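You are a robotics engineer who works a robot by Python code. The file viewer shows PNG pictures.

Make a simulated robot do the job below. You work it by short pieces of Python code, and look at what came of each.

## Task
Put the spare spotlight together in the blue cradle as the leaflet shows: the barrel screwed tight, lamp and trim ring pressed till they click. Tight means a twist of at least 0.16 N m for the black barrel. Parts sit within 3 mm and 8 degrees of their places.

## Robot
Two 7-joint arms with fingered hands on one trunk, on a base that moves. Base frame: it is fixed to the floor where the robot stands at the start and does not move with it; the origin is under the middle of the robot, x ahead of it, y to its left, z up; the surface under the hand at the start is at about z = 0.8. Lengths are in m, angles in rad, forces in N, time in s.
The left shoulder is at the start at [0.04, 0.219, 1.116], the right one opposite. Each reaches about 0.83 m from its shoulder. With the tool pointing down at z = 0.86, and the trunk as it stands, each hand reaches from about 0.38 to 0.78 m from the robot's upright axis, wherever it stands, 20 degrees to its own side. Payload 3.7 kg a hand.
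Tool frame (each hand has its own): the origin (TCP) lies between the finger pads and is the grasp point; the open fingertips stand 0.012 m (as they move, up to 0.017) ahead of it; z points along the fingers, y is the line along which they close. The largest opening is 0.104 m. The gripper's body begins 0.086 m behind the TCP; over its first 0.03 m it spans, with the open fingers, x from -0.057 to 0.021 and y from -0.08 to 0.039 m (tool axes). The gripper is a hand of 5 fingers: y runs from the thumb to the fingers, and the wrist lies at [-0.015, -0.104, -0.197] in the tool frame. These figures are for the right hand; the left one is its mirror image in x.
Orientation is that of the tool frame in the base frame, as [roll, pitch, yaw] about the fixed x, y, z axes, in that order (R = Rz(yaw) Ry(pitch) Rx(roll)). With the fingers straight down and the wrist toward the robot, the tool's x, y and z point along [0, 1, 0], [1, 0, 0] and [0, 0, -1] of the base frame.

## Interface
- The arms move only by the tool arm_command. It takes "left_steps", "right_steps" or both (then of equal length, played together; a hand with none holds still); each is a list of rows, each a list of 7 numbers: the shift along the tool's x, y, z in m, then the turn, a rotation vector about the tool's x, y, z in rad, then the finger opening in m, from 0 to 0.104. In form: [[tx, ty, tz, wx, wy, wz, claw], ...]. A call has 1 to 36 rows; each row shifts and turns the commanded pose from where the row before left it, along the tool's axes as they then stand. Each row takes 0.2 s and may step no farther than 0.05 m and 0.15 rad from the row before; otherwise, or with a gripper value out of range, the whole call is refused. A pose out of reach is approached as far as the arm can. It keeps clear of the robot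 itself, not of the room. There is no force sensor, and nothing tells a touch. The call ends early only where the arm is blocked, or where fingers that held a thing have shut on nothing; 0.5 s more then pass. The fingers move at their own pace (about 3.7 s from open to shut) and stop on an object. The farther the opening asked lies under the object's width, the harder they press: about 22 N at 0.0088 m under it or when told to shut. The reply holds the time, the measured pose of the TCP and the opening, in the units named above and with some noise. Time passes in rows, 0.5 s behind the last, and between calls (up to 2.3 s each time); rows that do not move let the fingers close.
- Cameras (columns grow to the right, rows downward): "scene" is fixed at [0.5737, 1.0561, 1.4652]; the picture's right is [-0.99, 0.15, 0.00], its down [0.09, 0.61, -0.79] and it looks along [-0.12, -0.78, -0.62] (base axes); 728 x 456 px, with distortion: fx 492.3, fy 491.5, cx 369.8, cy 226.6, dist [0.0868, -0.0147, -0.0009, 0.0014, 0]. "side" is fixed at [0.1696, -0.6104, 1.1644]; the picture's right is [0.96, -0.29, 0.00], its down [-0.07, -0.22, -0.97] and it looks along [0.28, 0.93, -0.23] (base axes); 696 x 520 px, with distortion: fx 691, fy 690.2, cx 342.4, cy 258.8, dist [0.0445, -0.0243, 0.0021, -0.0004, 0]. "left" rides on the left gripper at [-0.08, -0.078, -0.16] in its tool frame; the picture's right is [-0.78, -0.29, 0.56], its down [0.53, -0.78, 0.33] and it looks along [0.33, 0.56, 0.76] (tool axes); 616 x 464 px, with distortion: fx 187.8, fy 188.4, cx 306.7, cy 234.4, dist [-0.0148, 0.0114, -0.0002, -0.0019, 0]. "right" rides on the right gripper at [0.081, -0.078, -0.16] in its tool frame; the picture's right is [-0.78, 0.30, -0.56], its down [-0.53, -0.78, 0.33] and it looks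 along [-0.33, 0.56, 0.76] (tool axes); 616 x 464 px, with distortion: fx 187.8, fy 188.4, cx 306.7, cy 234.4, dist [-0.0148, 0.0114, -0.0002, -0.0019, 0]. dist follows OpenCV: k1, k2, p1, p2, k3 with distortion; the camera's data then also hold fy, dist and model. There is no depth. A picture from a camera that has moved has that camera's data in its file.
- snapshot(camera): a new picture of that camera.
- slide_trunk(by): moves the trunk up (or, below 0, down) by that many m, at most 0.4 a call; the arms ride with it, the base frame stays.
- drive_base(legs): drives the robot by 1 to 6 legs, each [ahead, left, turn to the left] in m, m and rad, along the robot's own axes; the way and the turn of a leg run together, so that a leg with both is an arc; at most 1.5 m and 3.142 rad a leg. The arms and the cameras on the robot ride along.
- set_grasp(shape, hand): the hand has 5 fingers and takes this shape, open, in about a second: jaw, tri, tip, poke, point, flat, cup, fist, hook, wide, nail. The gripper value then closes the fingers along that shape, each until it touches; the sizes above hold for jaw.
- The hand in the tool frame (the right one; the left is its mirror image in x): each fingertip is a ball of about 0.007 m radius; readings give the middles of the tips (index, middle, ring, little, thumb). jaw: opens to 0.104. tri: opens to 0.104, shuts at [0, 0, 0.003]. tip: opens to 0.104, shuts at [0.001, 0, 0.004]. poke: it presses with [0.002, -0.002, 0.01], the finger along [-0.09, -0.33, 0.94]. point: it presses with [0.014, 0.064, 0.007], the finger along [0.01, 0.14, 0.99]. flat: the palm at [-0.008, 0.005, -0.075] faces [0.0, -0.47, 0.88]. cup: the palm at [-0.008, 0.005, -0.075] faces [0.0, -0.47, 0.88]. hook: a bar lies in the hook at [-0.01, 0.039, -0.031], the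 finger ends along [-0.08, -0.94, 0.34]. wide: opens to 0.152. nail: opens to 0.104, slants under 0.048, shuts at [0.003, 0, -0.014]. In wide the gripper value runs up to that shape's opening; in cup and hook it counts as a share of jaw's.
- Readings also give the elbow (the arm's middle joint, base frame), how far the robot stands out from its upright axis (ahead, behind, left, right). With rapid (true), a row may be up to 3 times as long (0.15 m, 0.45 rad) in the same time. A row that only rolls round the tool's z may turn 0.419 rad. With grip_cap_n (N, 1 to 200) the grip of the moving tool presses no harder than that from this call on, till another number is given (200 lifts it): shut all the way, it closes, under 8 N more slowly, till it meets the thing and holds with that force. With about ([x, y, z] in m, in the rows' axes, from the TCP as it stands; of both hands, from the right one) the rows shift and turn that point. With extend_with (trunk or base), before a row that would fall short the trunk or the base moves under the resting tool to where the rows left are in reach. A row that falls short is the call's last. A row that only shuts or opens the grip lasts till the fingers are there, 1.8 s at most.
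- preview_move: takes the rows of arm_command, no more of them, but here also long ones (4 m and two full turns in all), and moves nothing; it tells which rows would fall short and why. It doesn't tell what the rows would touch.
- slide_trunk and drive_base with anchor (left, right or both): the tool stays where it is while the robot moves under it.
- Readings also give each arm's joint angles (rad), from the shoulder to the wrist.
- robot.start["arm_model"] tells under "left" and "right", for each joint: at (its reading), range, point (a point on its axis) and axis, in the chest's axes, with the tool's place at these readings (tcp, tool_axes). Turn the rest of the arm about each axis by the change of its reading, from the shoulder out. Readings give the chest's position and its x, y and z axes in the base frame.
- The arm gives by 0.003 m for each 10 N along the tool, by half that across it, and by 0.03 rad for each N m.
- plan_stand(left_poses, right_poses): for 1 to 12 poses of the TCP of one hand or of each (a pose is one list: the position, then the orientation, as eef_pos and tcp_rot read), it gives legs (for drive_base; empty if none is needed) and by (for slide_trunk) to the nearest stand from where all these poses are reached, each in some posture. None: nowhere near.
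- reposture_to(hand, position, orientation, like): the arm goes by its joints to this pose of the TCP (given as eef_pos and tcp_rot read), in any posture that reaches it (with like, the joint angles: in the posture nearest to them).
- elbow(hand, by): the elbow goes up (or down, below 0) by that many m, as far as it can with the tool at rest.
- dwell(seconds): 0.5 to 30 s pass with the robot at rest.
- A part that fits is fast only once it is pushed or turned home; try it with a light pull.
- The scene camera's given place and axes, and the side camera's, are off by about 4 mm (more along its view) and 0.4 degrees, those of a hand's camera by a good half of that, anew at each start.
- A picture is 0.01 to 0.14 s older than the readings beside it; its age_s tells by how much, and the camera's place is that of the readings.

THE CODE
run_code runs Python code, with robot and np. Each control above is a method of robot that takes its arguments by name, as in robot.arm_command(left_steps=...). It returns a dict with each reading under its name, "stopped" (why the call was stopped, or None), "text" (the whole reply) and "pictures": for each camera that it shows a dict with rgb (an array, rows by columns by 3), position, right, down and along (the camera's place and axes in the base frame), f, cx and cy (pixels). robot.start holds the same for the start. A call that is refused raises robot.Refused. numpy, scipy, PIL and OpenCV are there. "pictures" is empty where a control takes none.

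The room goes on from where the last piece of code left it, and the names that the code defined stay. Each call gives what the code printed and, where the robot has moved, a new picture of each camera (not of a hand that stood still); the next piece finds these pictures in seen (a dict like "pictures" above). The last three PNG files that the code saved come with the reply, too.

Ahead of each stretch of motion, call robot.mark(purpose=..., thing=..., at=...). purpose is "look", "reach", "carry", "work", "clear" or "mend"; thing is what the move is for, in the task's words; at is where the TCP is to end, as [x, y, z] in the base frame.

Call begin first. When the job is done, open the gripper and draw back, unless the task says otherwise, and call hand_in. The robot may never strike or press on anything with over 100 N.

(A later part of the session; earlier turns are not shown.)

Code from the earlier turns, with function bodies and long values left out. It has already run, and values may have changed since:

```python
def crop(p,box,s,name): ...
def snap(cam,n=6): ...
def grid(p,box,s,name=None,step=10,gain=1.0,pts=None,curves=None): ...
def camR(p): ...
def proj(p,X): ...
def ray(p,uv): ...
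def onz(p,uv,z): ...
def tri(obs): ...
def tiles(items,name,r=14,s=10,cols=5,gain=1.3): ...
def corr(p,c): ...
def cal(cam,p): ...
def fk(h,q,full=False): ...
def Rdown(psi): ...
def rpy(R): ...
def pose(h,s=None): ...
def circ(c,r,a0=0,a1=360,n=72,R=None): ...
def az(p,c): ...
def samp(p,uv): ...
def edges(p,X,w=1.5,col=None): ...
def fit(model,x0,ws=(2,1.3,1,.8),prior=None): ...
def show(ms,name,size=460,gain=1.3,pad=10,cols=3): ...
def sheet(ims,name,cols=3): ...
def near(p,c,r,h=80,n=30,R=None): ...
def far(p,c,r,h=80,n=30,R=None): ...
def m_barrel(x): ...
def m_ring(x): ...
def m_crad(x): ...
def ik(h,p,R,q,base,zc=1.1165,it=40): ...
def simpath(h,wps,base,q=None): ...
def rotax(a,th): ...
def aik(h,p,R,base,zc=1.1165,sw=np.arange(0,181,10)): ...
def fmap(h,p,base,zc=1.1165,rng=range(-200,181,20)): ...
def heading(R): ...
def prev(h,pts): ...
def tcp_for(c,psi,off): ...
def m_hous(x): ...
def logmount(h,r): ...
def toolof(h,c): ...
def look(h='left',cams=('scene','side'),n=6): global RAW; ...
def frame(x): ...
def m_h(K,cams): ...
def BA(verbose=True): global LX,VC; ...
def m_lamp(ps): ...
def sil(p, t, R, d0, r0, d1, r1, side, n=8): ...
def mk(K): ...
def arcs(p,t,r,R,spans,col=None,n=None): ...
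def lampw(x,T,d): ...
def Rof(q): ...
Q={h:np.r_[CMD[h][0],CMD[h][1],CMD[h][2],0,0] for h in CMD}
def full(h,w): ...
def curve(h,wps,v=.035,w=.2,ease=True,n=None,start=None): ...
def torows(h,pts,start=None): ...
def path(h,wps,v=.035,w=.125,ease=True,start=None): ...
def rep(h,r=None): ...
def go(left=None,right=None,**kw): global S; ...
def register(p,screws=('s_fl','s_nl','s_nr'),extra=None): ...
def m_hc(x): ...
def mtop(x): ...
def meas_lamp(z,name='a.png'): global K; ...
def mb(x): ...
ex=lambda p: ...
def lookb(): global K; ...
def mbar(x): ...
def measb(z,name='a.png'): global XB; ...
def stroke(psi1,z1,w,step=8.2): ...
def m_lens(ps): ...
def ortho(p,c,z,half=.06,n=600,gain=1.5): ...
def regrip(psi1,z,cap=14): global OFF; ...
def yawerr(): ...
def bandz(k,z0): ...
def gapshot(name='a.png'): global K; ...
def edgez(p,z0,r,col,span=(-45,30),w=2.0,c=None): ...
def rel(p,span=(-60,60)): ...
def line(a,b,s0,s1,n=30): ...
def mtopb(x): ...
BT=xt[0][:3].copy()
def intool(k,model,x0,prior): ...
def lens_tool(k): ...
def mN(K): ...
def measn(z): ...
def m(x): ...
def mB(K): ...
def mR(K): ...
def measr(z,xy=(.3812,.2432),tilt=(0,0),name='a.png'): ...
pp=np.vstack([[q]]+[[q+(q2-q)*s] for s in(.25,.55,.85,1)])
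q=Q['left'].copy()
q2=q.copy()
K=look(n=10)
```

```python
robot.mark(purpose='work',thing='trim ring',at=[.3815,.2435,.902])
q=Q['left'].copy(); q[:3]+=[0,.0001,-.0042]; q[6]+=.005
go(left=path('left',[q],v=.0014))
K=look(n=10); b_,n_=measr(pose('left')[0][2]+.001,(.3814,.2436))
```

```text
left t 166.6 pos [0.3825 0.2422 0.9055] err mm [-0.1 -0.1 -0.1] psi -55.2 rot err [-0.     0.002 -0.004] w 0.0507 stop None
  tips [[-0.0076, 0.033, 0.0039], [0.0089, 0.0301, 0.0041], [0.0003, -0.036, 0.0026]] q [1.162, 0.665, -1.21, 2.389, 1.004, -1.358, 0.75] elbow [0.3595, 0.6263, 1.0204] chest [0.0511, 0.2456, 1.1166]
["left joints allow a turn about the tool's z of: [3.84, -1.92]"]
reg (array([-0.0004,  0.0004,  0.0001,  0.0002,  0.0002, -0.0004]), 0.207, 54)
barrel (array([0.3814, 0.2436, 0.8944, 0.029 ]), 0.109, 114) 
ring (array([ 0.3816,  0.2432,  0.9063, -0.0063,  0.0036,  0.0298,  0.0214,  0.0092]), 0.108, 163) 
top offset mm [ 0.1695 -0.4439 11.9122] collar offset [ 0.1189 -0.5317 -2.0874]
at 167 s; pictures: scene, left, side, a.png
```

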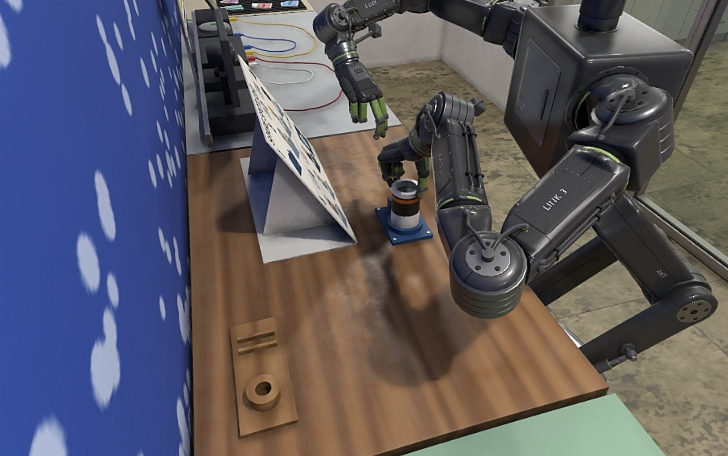

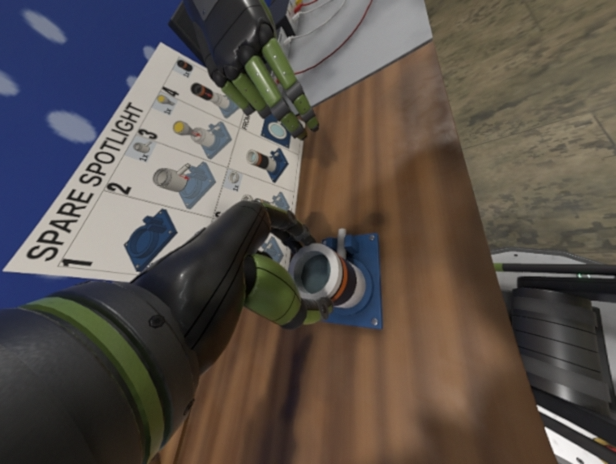

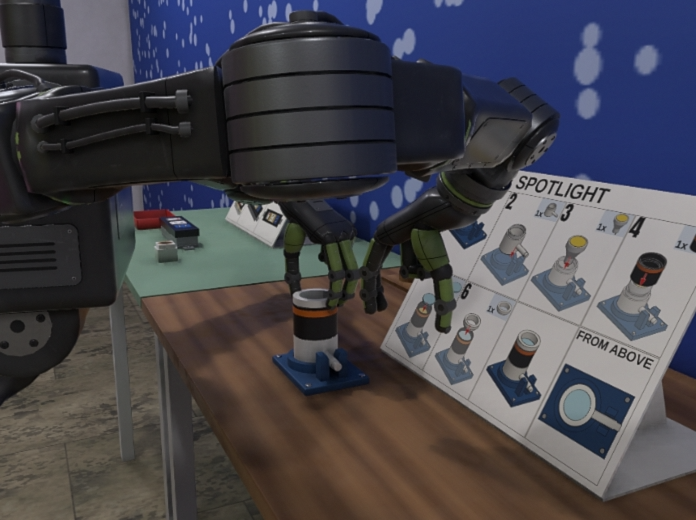

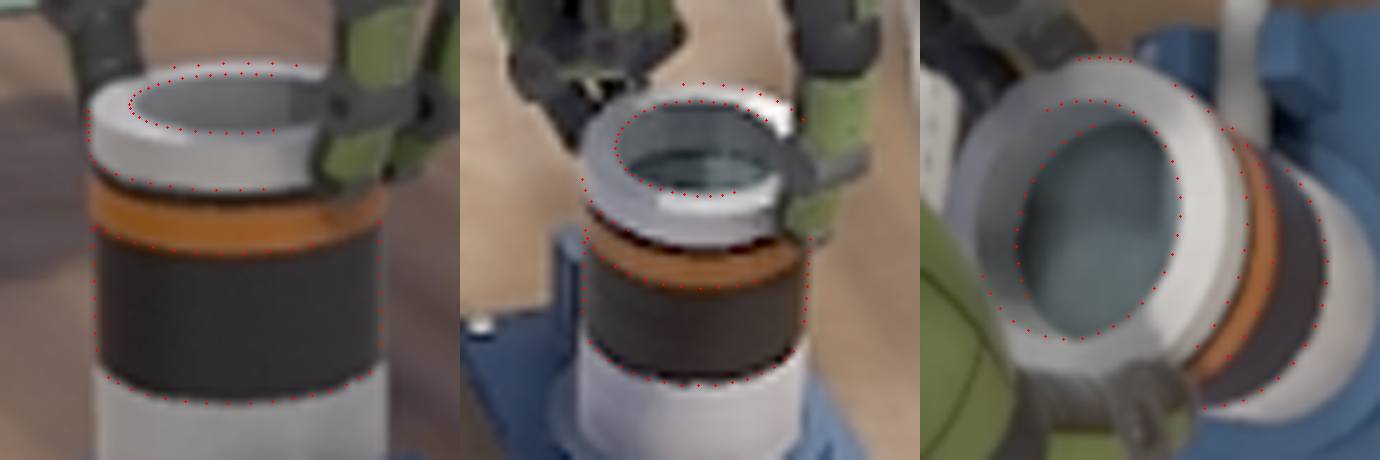

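```python
Kr0=K
q=Q['left'].copy(); q[:3]+=[-.0001,.0002,-.0095]; q[4]=.040
p1=path('left',[q],v=.0016); p1[:,4]=.040
go(left=p1,grip_cap_n=20)
K=look(n=10); Kr1=K; b_,n_=measr(.904,(.3814,.2436))
```

```text
left t 168.4 pos [0.383  0.2435 0.9023] err mm [0.5 1.  6.2] psi -55.3 rot err [-0.006 -0.001 -0.006] w 0.0486 stop None
  tips [[-0.0093, 0.0309, 0.0037], [0.0089, 0.0301, 0.0041], [0.0017, -0.0355, 0.0029]] q [1.166, 0.672, -1.229, 2.388, 0.993, -1.339, 0.752] elbow [0.3609, 0.6262, 1.0186] chest [0.0491, 0.2465, 1.1156]
["left joints allow a turn about the tool's z of: [3.84, -1.92]"]
reg (array([-0.0003,  0.0005, -0.0004,  0.0004,  0.0001, -0.0002]), 0.275, 54)
barrel (array([0.3815, 0.2436, 0.8943, 0.029 ]), 0.189, 114) 
ring (array([ 0.3815,  0.2435,  0.9037, -0.0002,  0.0048,  0.0298,  0.0215,  0.0089]), 0.116, 162) 
top offset mm [-0.02   -0.0404  9.4229] collar offset [-0.0877 -0.0438 -4.5769]
at 168 s; pictures: scene, left, side, a.png
```

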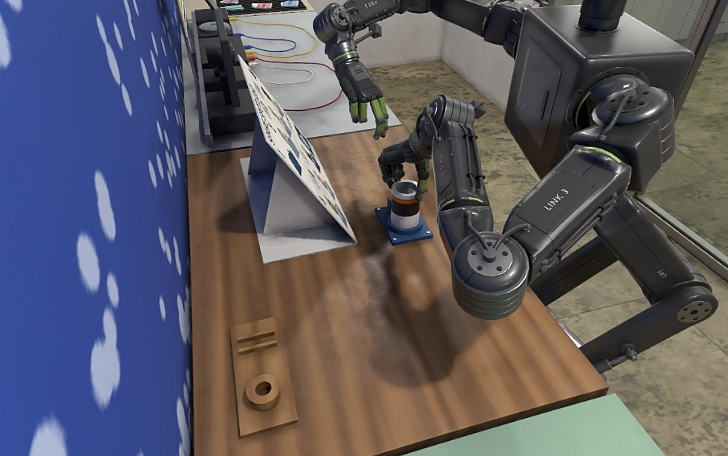

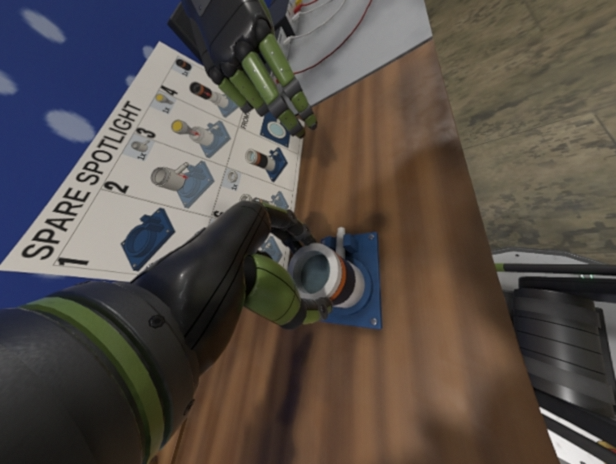

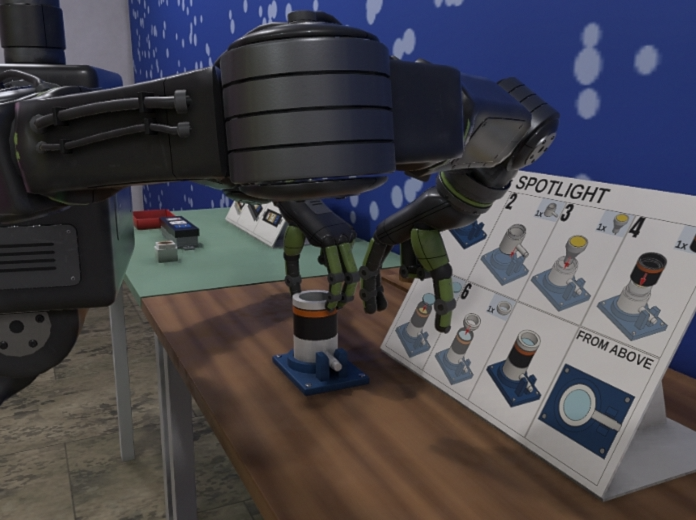

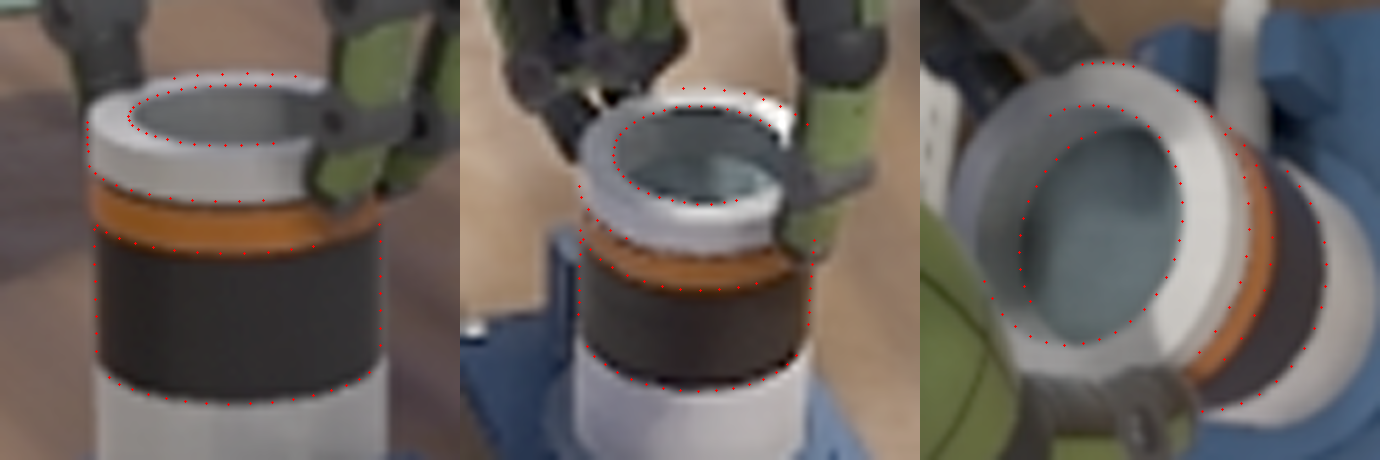

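```python
q=Q['left'].copy(); q[2]=.9022
go(left=path('left',[q],v=.003))
q[2]=.9066
go(left=path('left',[q],v=.0018),grip_cap_n=11)
K=look(n=10); Kr2=K
print(fit(mR(K),[.3815,.2436,.907,0,0,.03,.0215,.009],prior=[1,1,1,.05,.05,.0005,.0005,.001],ws=(2.5,2,1.3,1,.8)),bandz(Kr1,.885),bandz(Kr2,.887))
sheet([grid(k['side'],(280,280,360,390),7,gain=1.5) for k in(Kr1,Kr2)],'b.png')
```

```text
left t 169.5 pos [0.3821 0.2423 0.9032] err mm [-0.4 -0.2  1. ] psi -55.4 rot err [ 0.001  0.003 -0.008] w 0.0487 stop None
  tips [[-0.0093, 0.0309, 0.0037], [0.0089, 0.0301, 0.0041], [0.0002, -0.0355, 0.0029]] q [1.171, 0.668, -1.227, 2.388, 1.002, -1.347, 0.754] elbow [0.3612, 0.6273, 1.0217] chest [0.0514, 0.2459, 1.115]
["left joints allow a turn about the tool's z of: [3.84, -1.92]"]
left t 170.5 pos [0.3817 0.2432 0.9055] err mm [-0.8  0.7 -1.1] psi -55.3 rot err [ 0.001  0.003 -0.006] w 0.0503 stop None
  tips [[-0.0093, 0.0309, 0.0037], [0.0089, 0.0301, 0.0041], [-0.0012, -0.0361, 0.0029]] q [1.176, 0.667, -1.222, 2.391, 1.009, -1.353, 0.759] elbow [0.3641, 0.6234, 1.0235] chest [0.0516, 0.2459, 1.115]
["left joints allow a turn about the tool's z of: [3.84, -1.92]"]
(array([ 0.3808,  0.2435,  0.9064, -0.0058, -0.0052,  0.0296,  0.0214,  0.009 ]), 0.106, 163) (np.float64(0.8844534749794477), np.int64(32)) (np.float64(0.886593884413902), np.int64(37))
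at 171 s; pictures: scene, left, side, b.png
```

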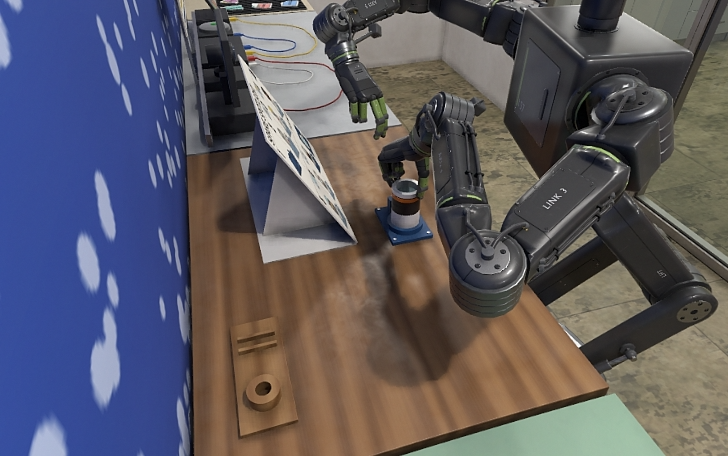

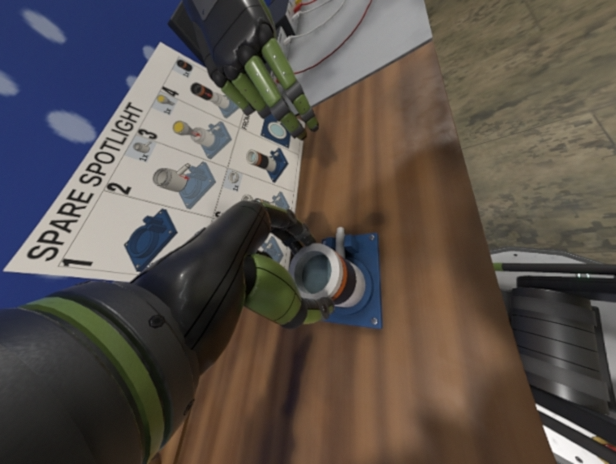

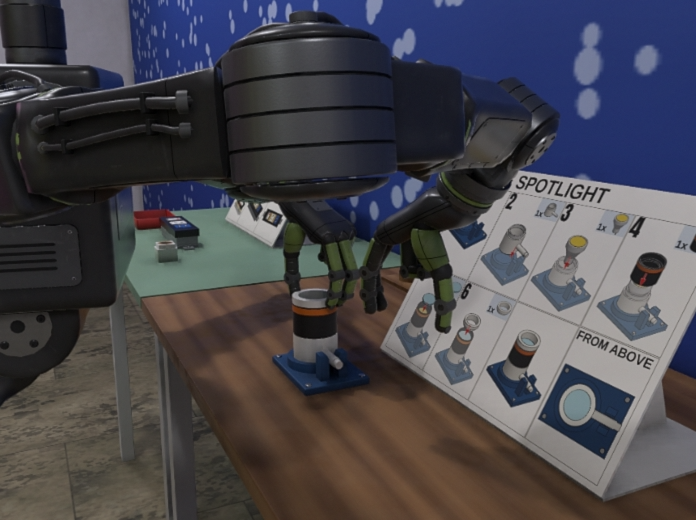

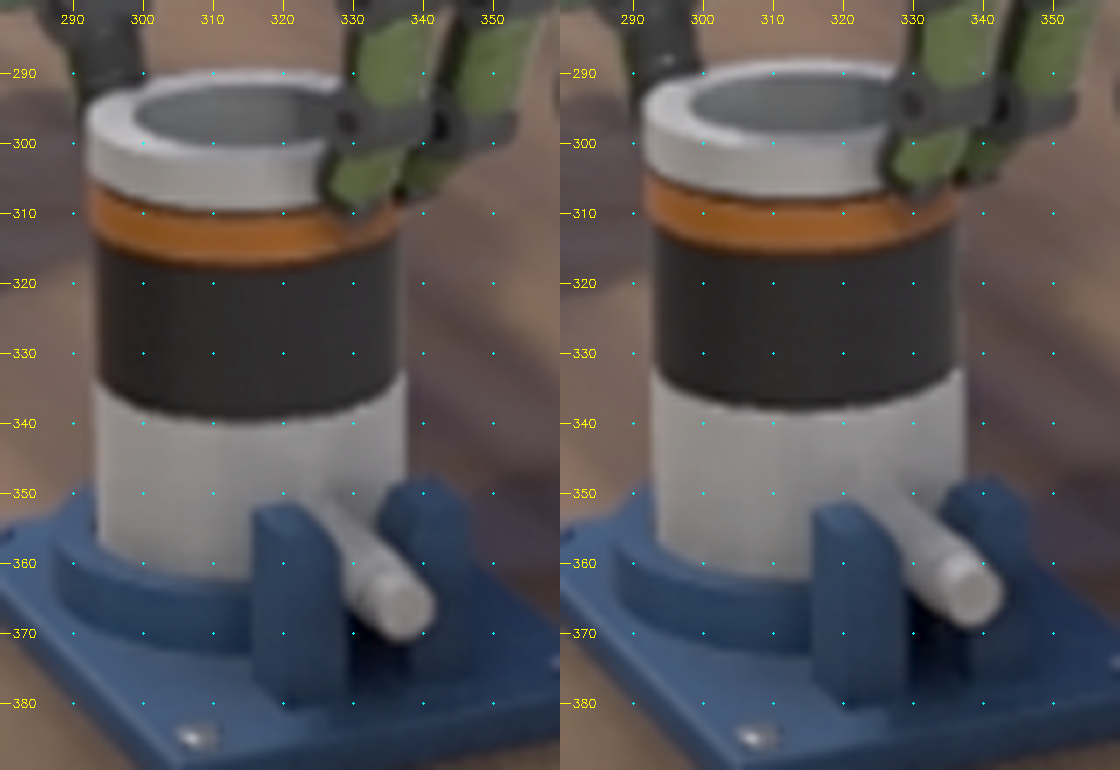

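```python
q=Q['left'].copy(); q[0]+=.0003; q[2]=.8998
go(left=path('left',[q],v=.0025))
robot.mark(purpose='clear',thing='trim ring',at=[.40,.40,1.0])
q[4]=.078
p1=path('left',[[q[0],q[1]+.003,.94,-55,.084,-.004,-.025],[.40,.40,1.0,-55,.1,0,0]],start=q,v=.03)
go(left=np.vstack([[q],p1]))
K=look(n=10,cams=('scene','side','right')); KF=K
K['left'],_=register(K['left'],('s_fl','s_nl','s_nr'))
def m(x):
    R=frame(x); t=x[:3]; o=[]
    for k in('side','scene','left'):
        p=K[k]; o+=[(p,circ(t,.0215,n=36,R=R),(1,1,1))]+arcs(p,t-R[:,2]*x[5],.0297,R,[(-70,70)],(-1,0,.5))+arcs(p,t-R[:,2]*x[6],.029,R,[(-70,70)],(1,1,1))
    return o
x=fit(m,[.3815,.2436,.9036,0,0,.0195,.051],prior=[1,1,1,.05,.05,1,1]); print(x,'seam z',x[0][2]-x[0][6],rel(K['side']))
tip=onz(K['side'],(337.2,366.3),.8335); print('stem',np.degrees(np.arctan2(*(tip[:2]-x[0][:2])[::-1])))
show([(K[c],circ([.3815,.2436,.86],.001,n=3)) for c in('side','scene','left')],'a.png',pad=55,gain=1.4)
```

```text
left t 171.6 pos [0.3817 0.243  0.9019] err mm [-1.1  0.5  2.1] psi -55.3 rot err [-0.004  0.001 -0.005] w 0.0503 stop None
  tips [[-0.0093, 0.0309, 0.0037], [0.0089, 0.0301, 0.0041], [-0.0012, -0.0361, 0.0029]] q [1.166, 0.672, -1.225, 2.389, 0.995, -1.342, 0.754] elbow [0.3615, 0.6274, 1.0203] chest [0.051, 0.2457, 1.1151]
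["left joints allow a turn about the tool's z of: [3.84, -1.92]"]
left t 175.3 pos [0.4006 0.4007 0.9996] err mm [ 0.6  0.7 -0.4] psi -55.2 rot err [-0.002 -0.    -0.004] w 0.0965 stop None
  tips [[-0.0093, 0.0525, 0.0058], [0.0077, 0.0572, 0.0031], [0.0008, -0.0569, 0.0017]] q [1.236, 1.227, -0.834, 2.393, 1.635, -1.311, 0.274] elbow [0.2445, 0.746, 1.0893] chest [0.0509, 0.247, 1.115]
["left joints allow a turn about the tool's z of: [3.491, -0.349]"]
reg (array([-0.0001,  0.0005, -0.0003,  0.0008,  0.0001,  0.0001]), 0.203, 78)
(array([ 0.3814,  0.243 ,  0.9039, -0.0065,  0.0007,  0.0197,  0.0513]), 0.102, 211) seam z 0.8525667610722549 (np.float64(31.56), np.float64(852.6), 60)
stem -83.30896559612876
at 175 s; pictures: scene, left, side, a.png
```

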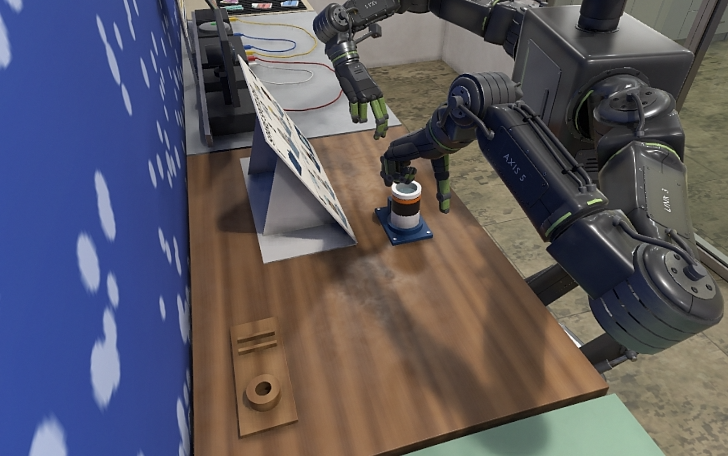

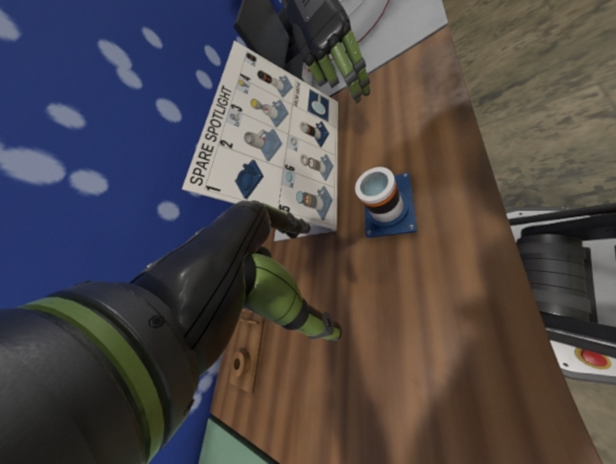

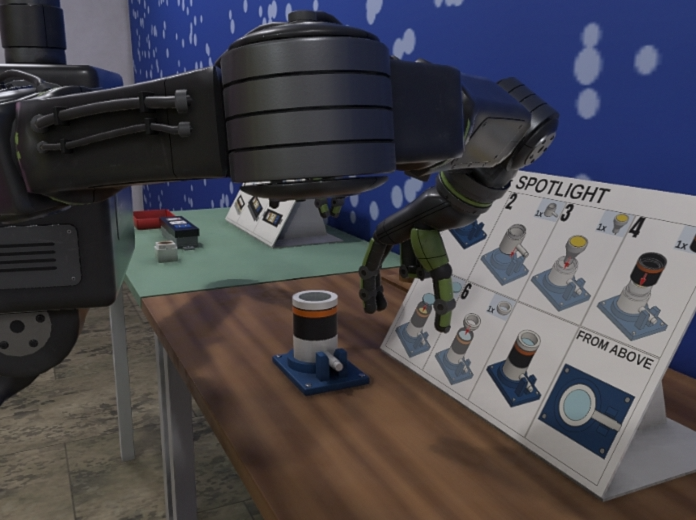

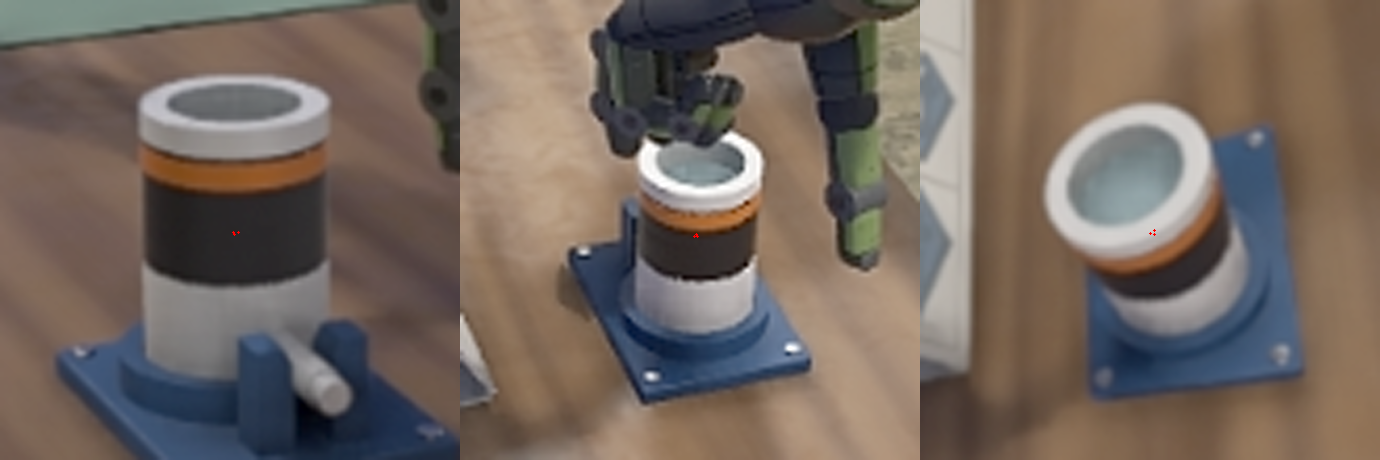

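Request:
hand_in()

```text
Handed in.
```

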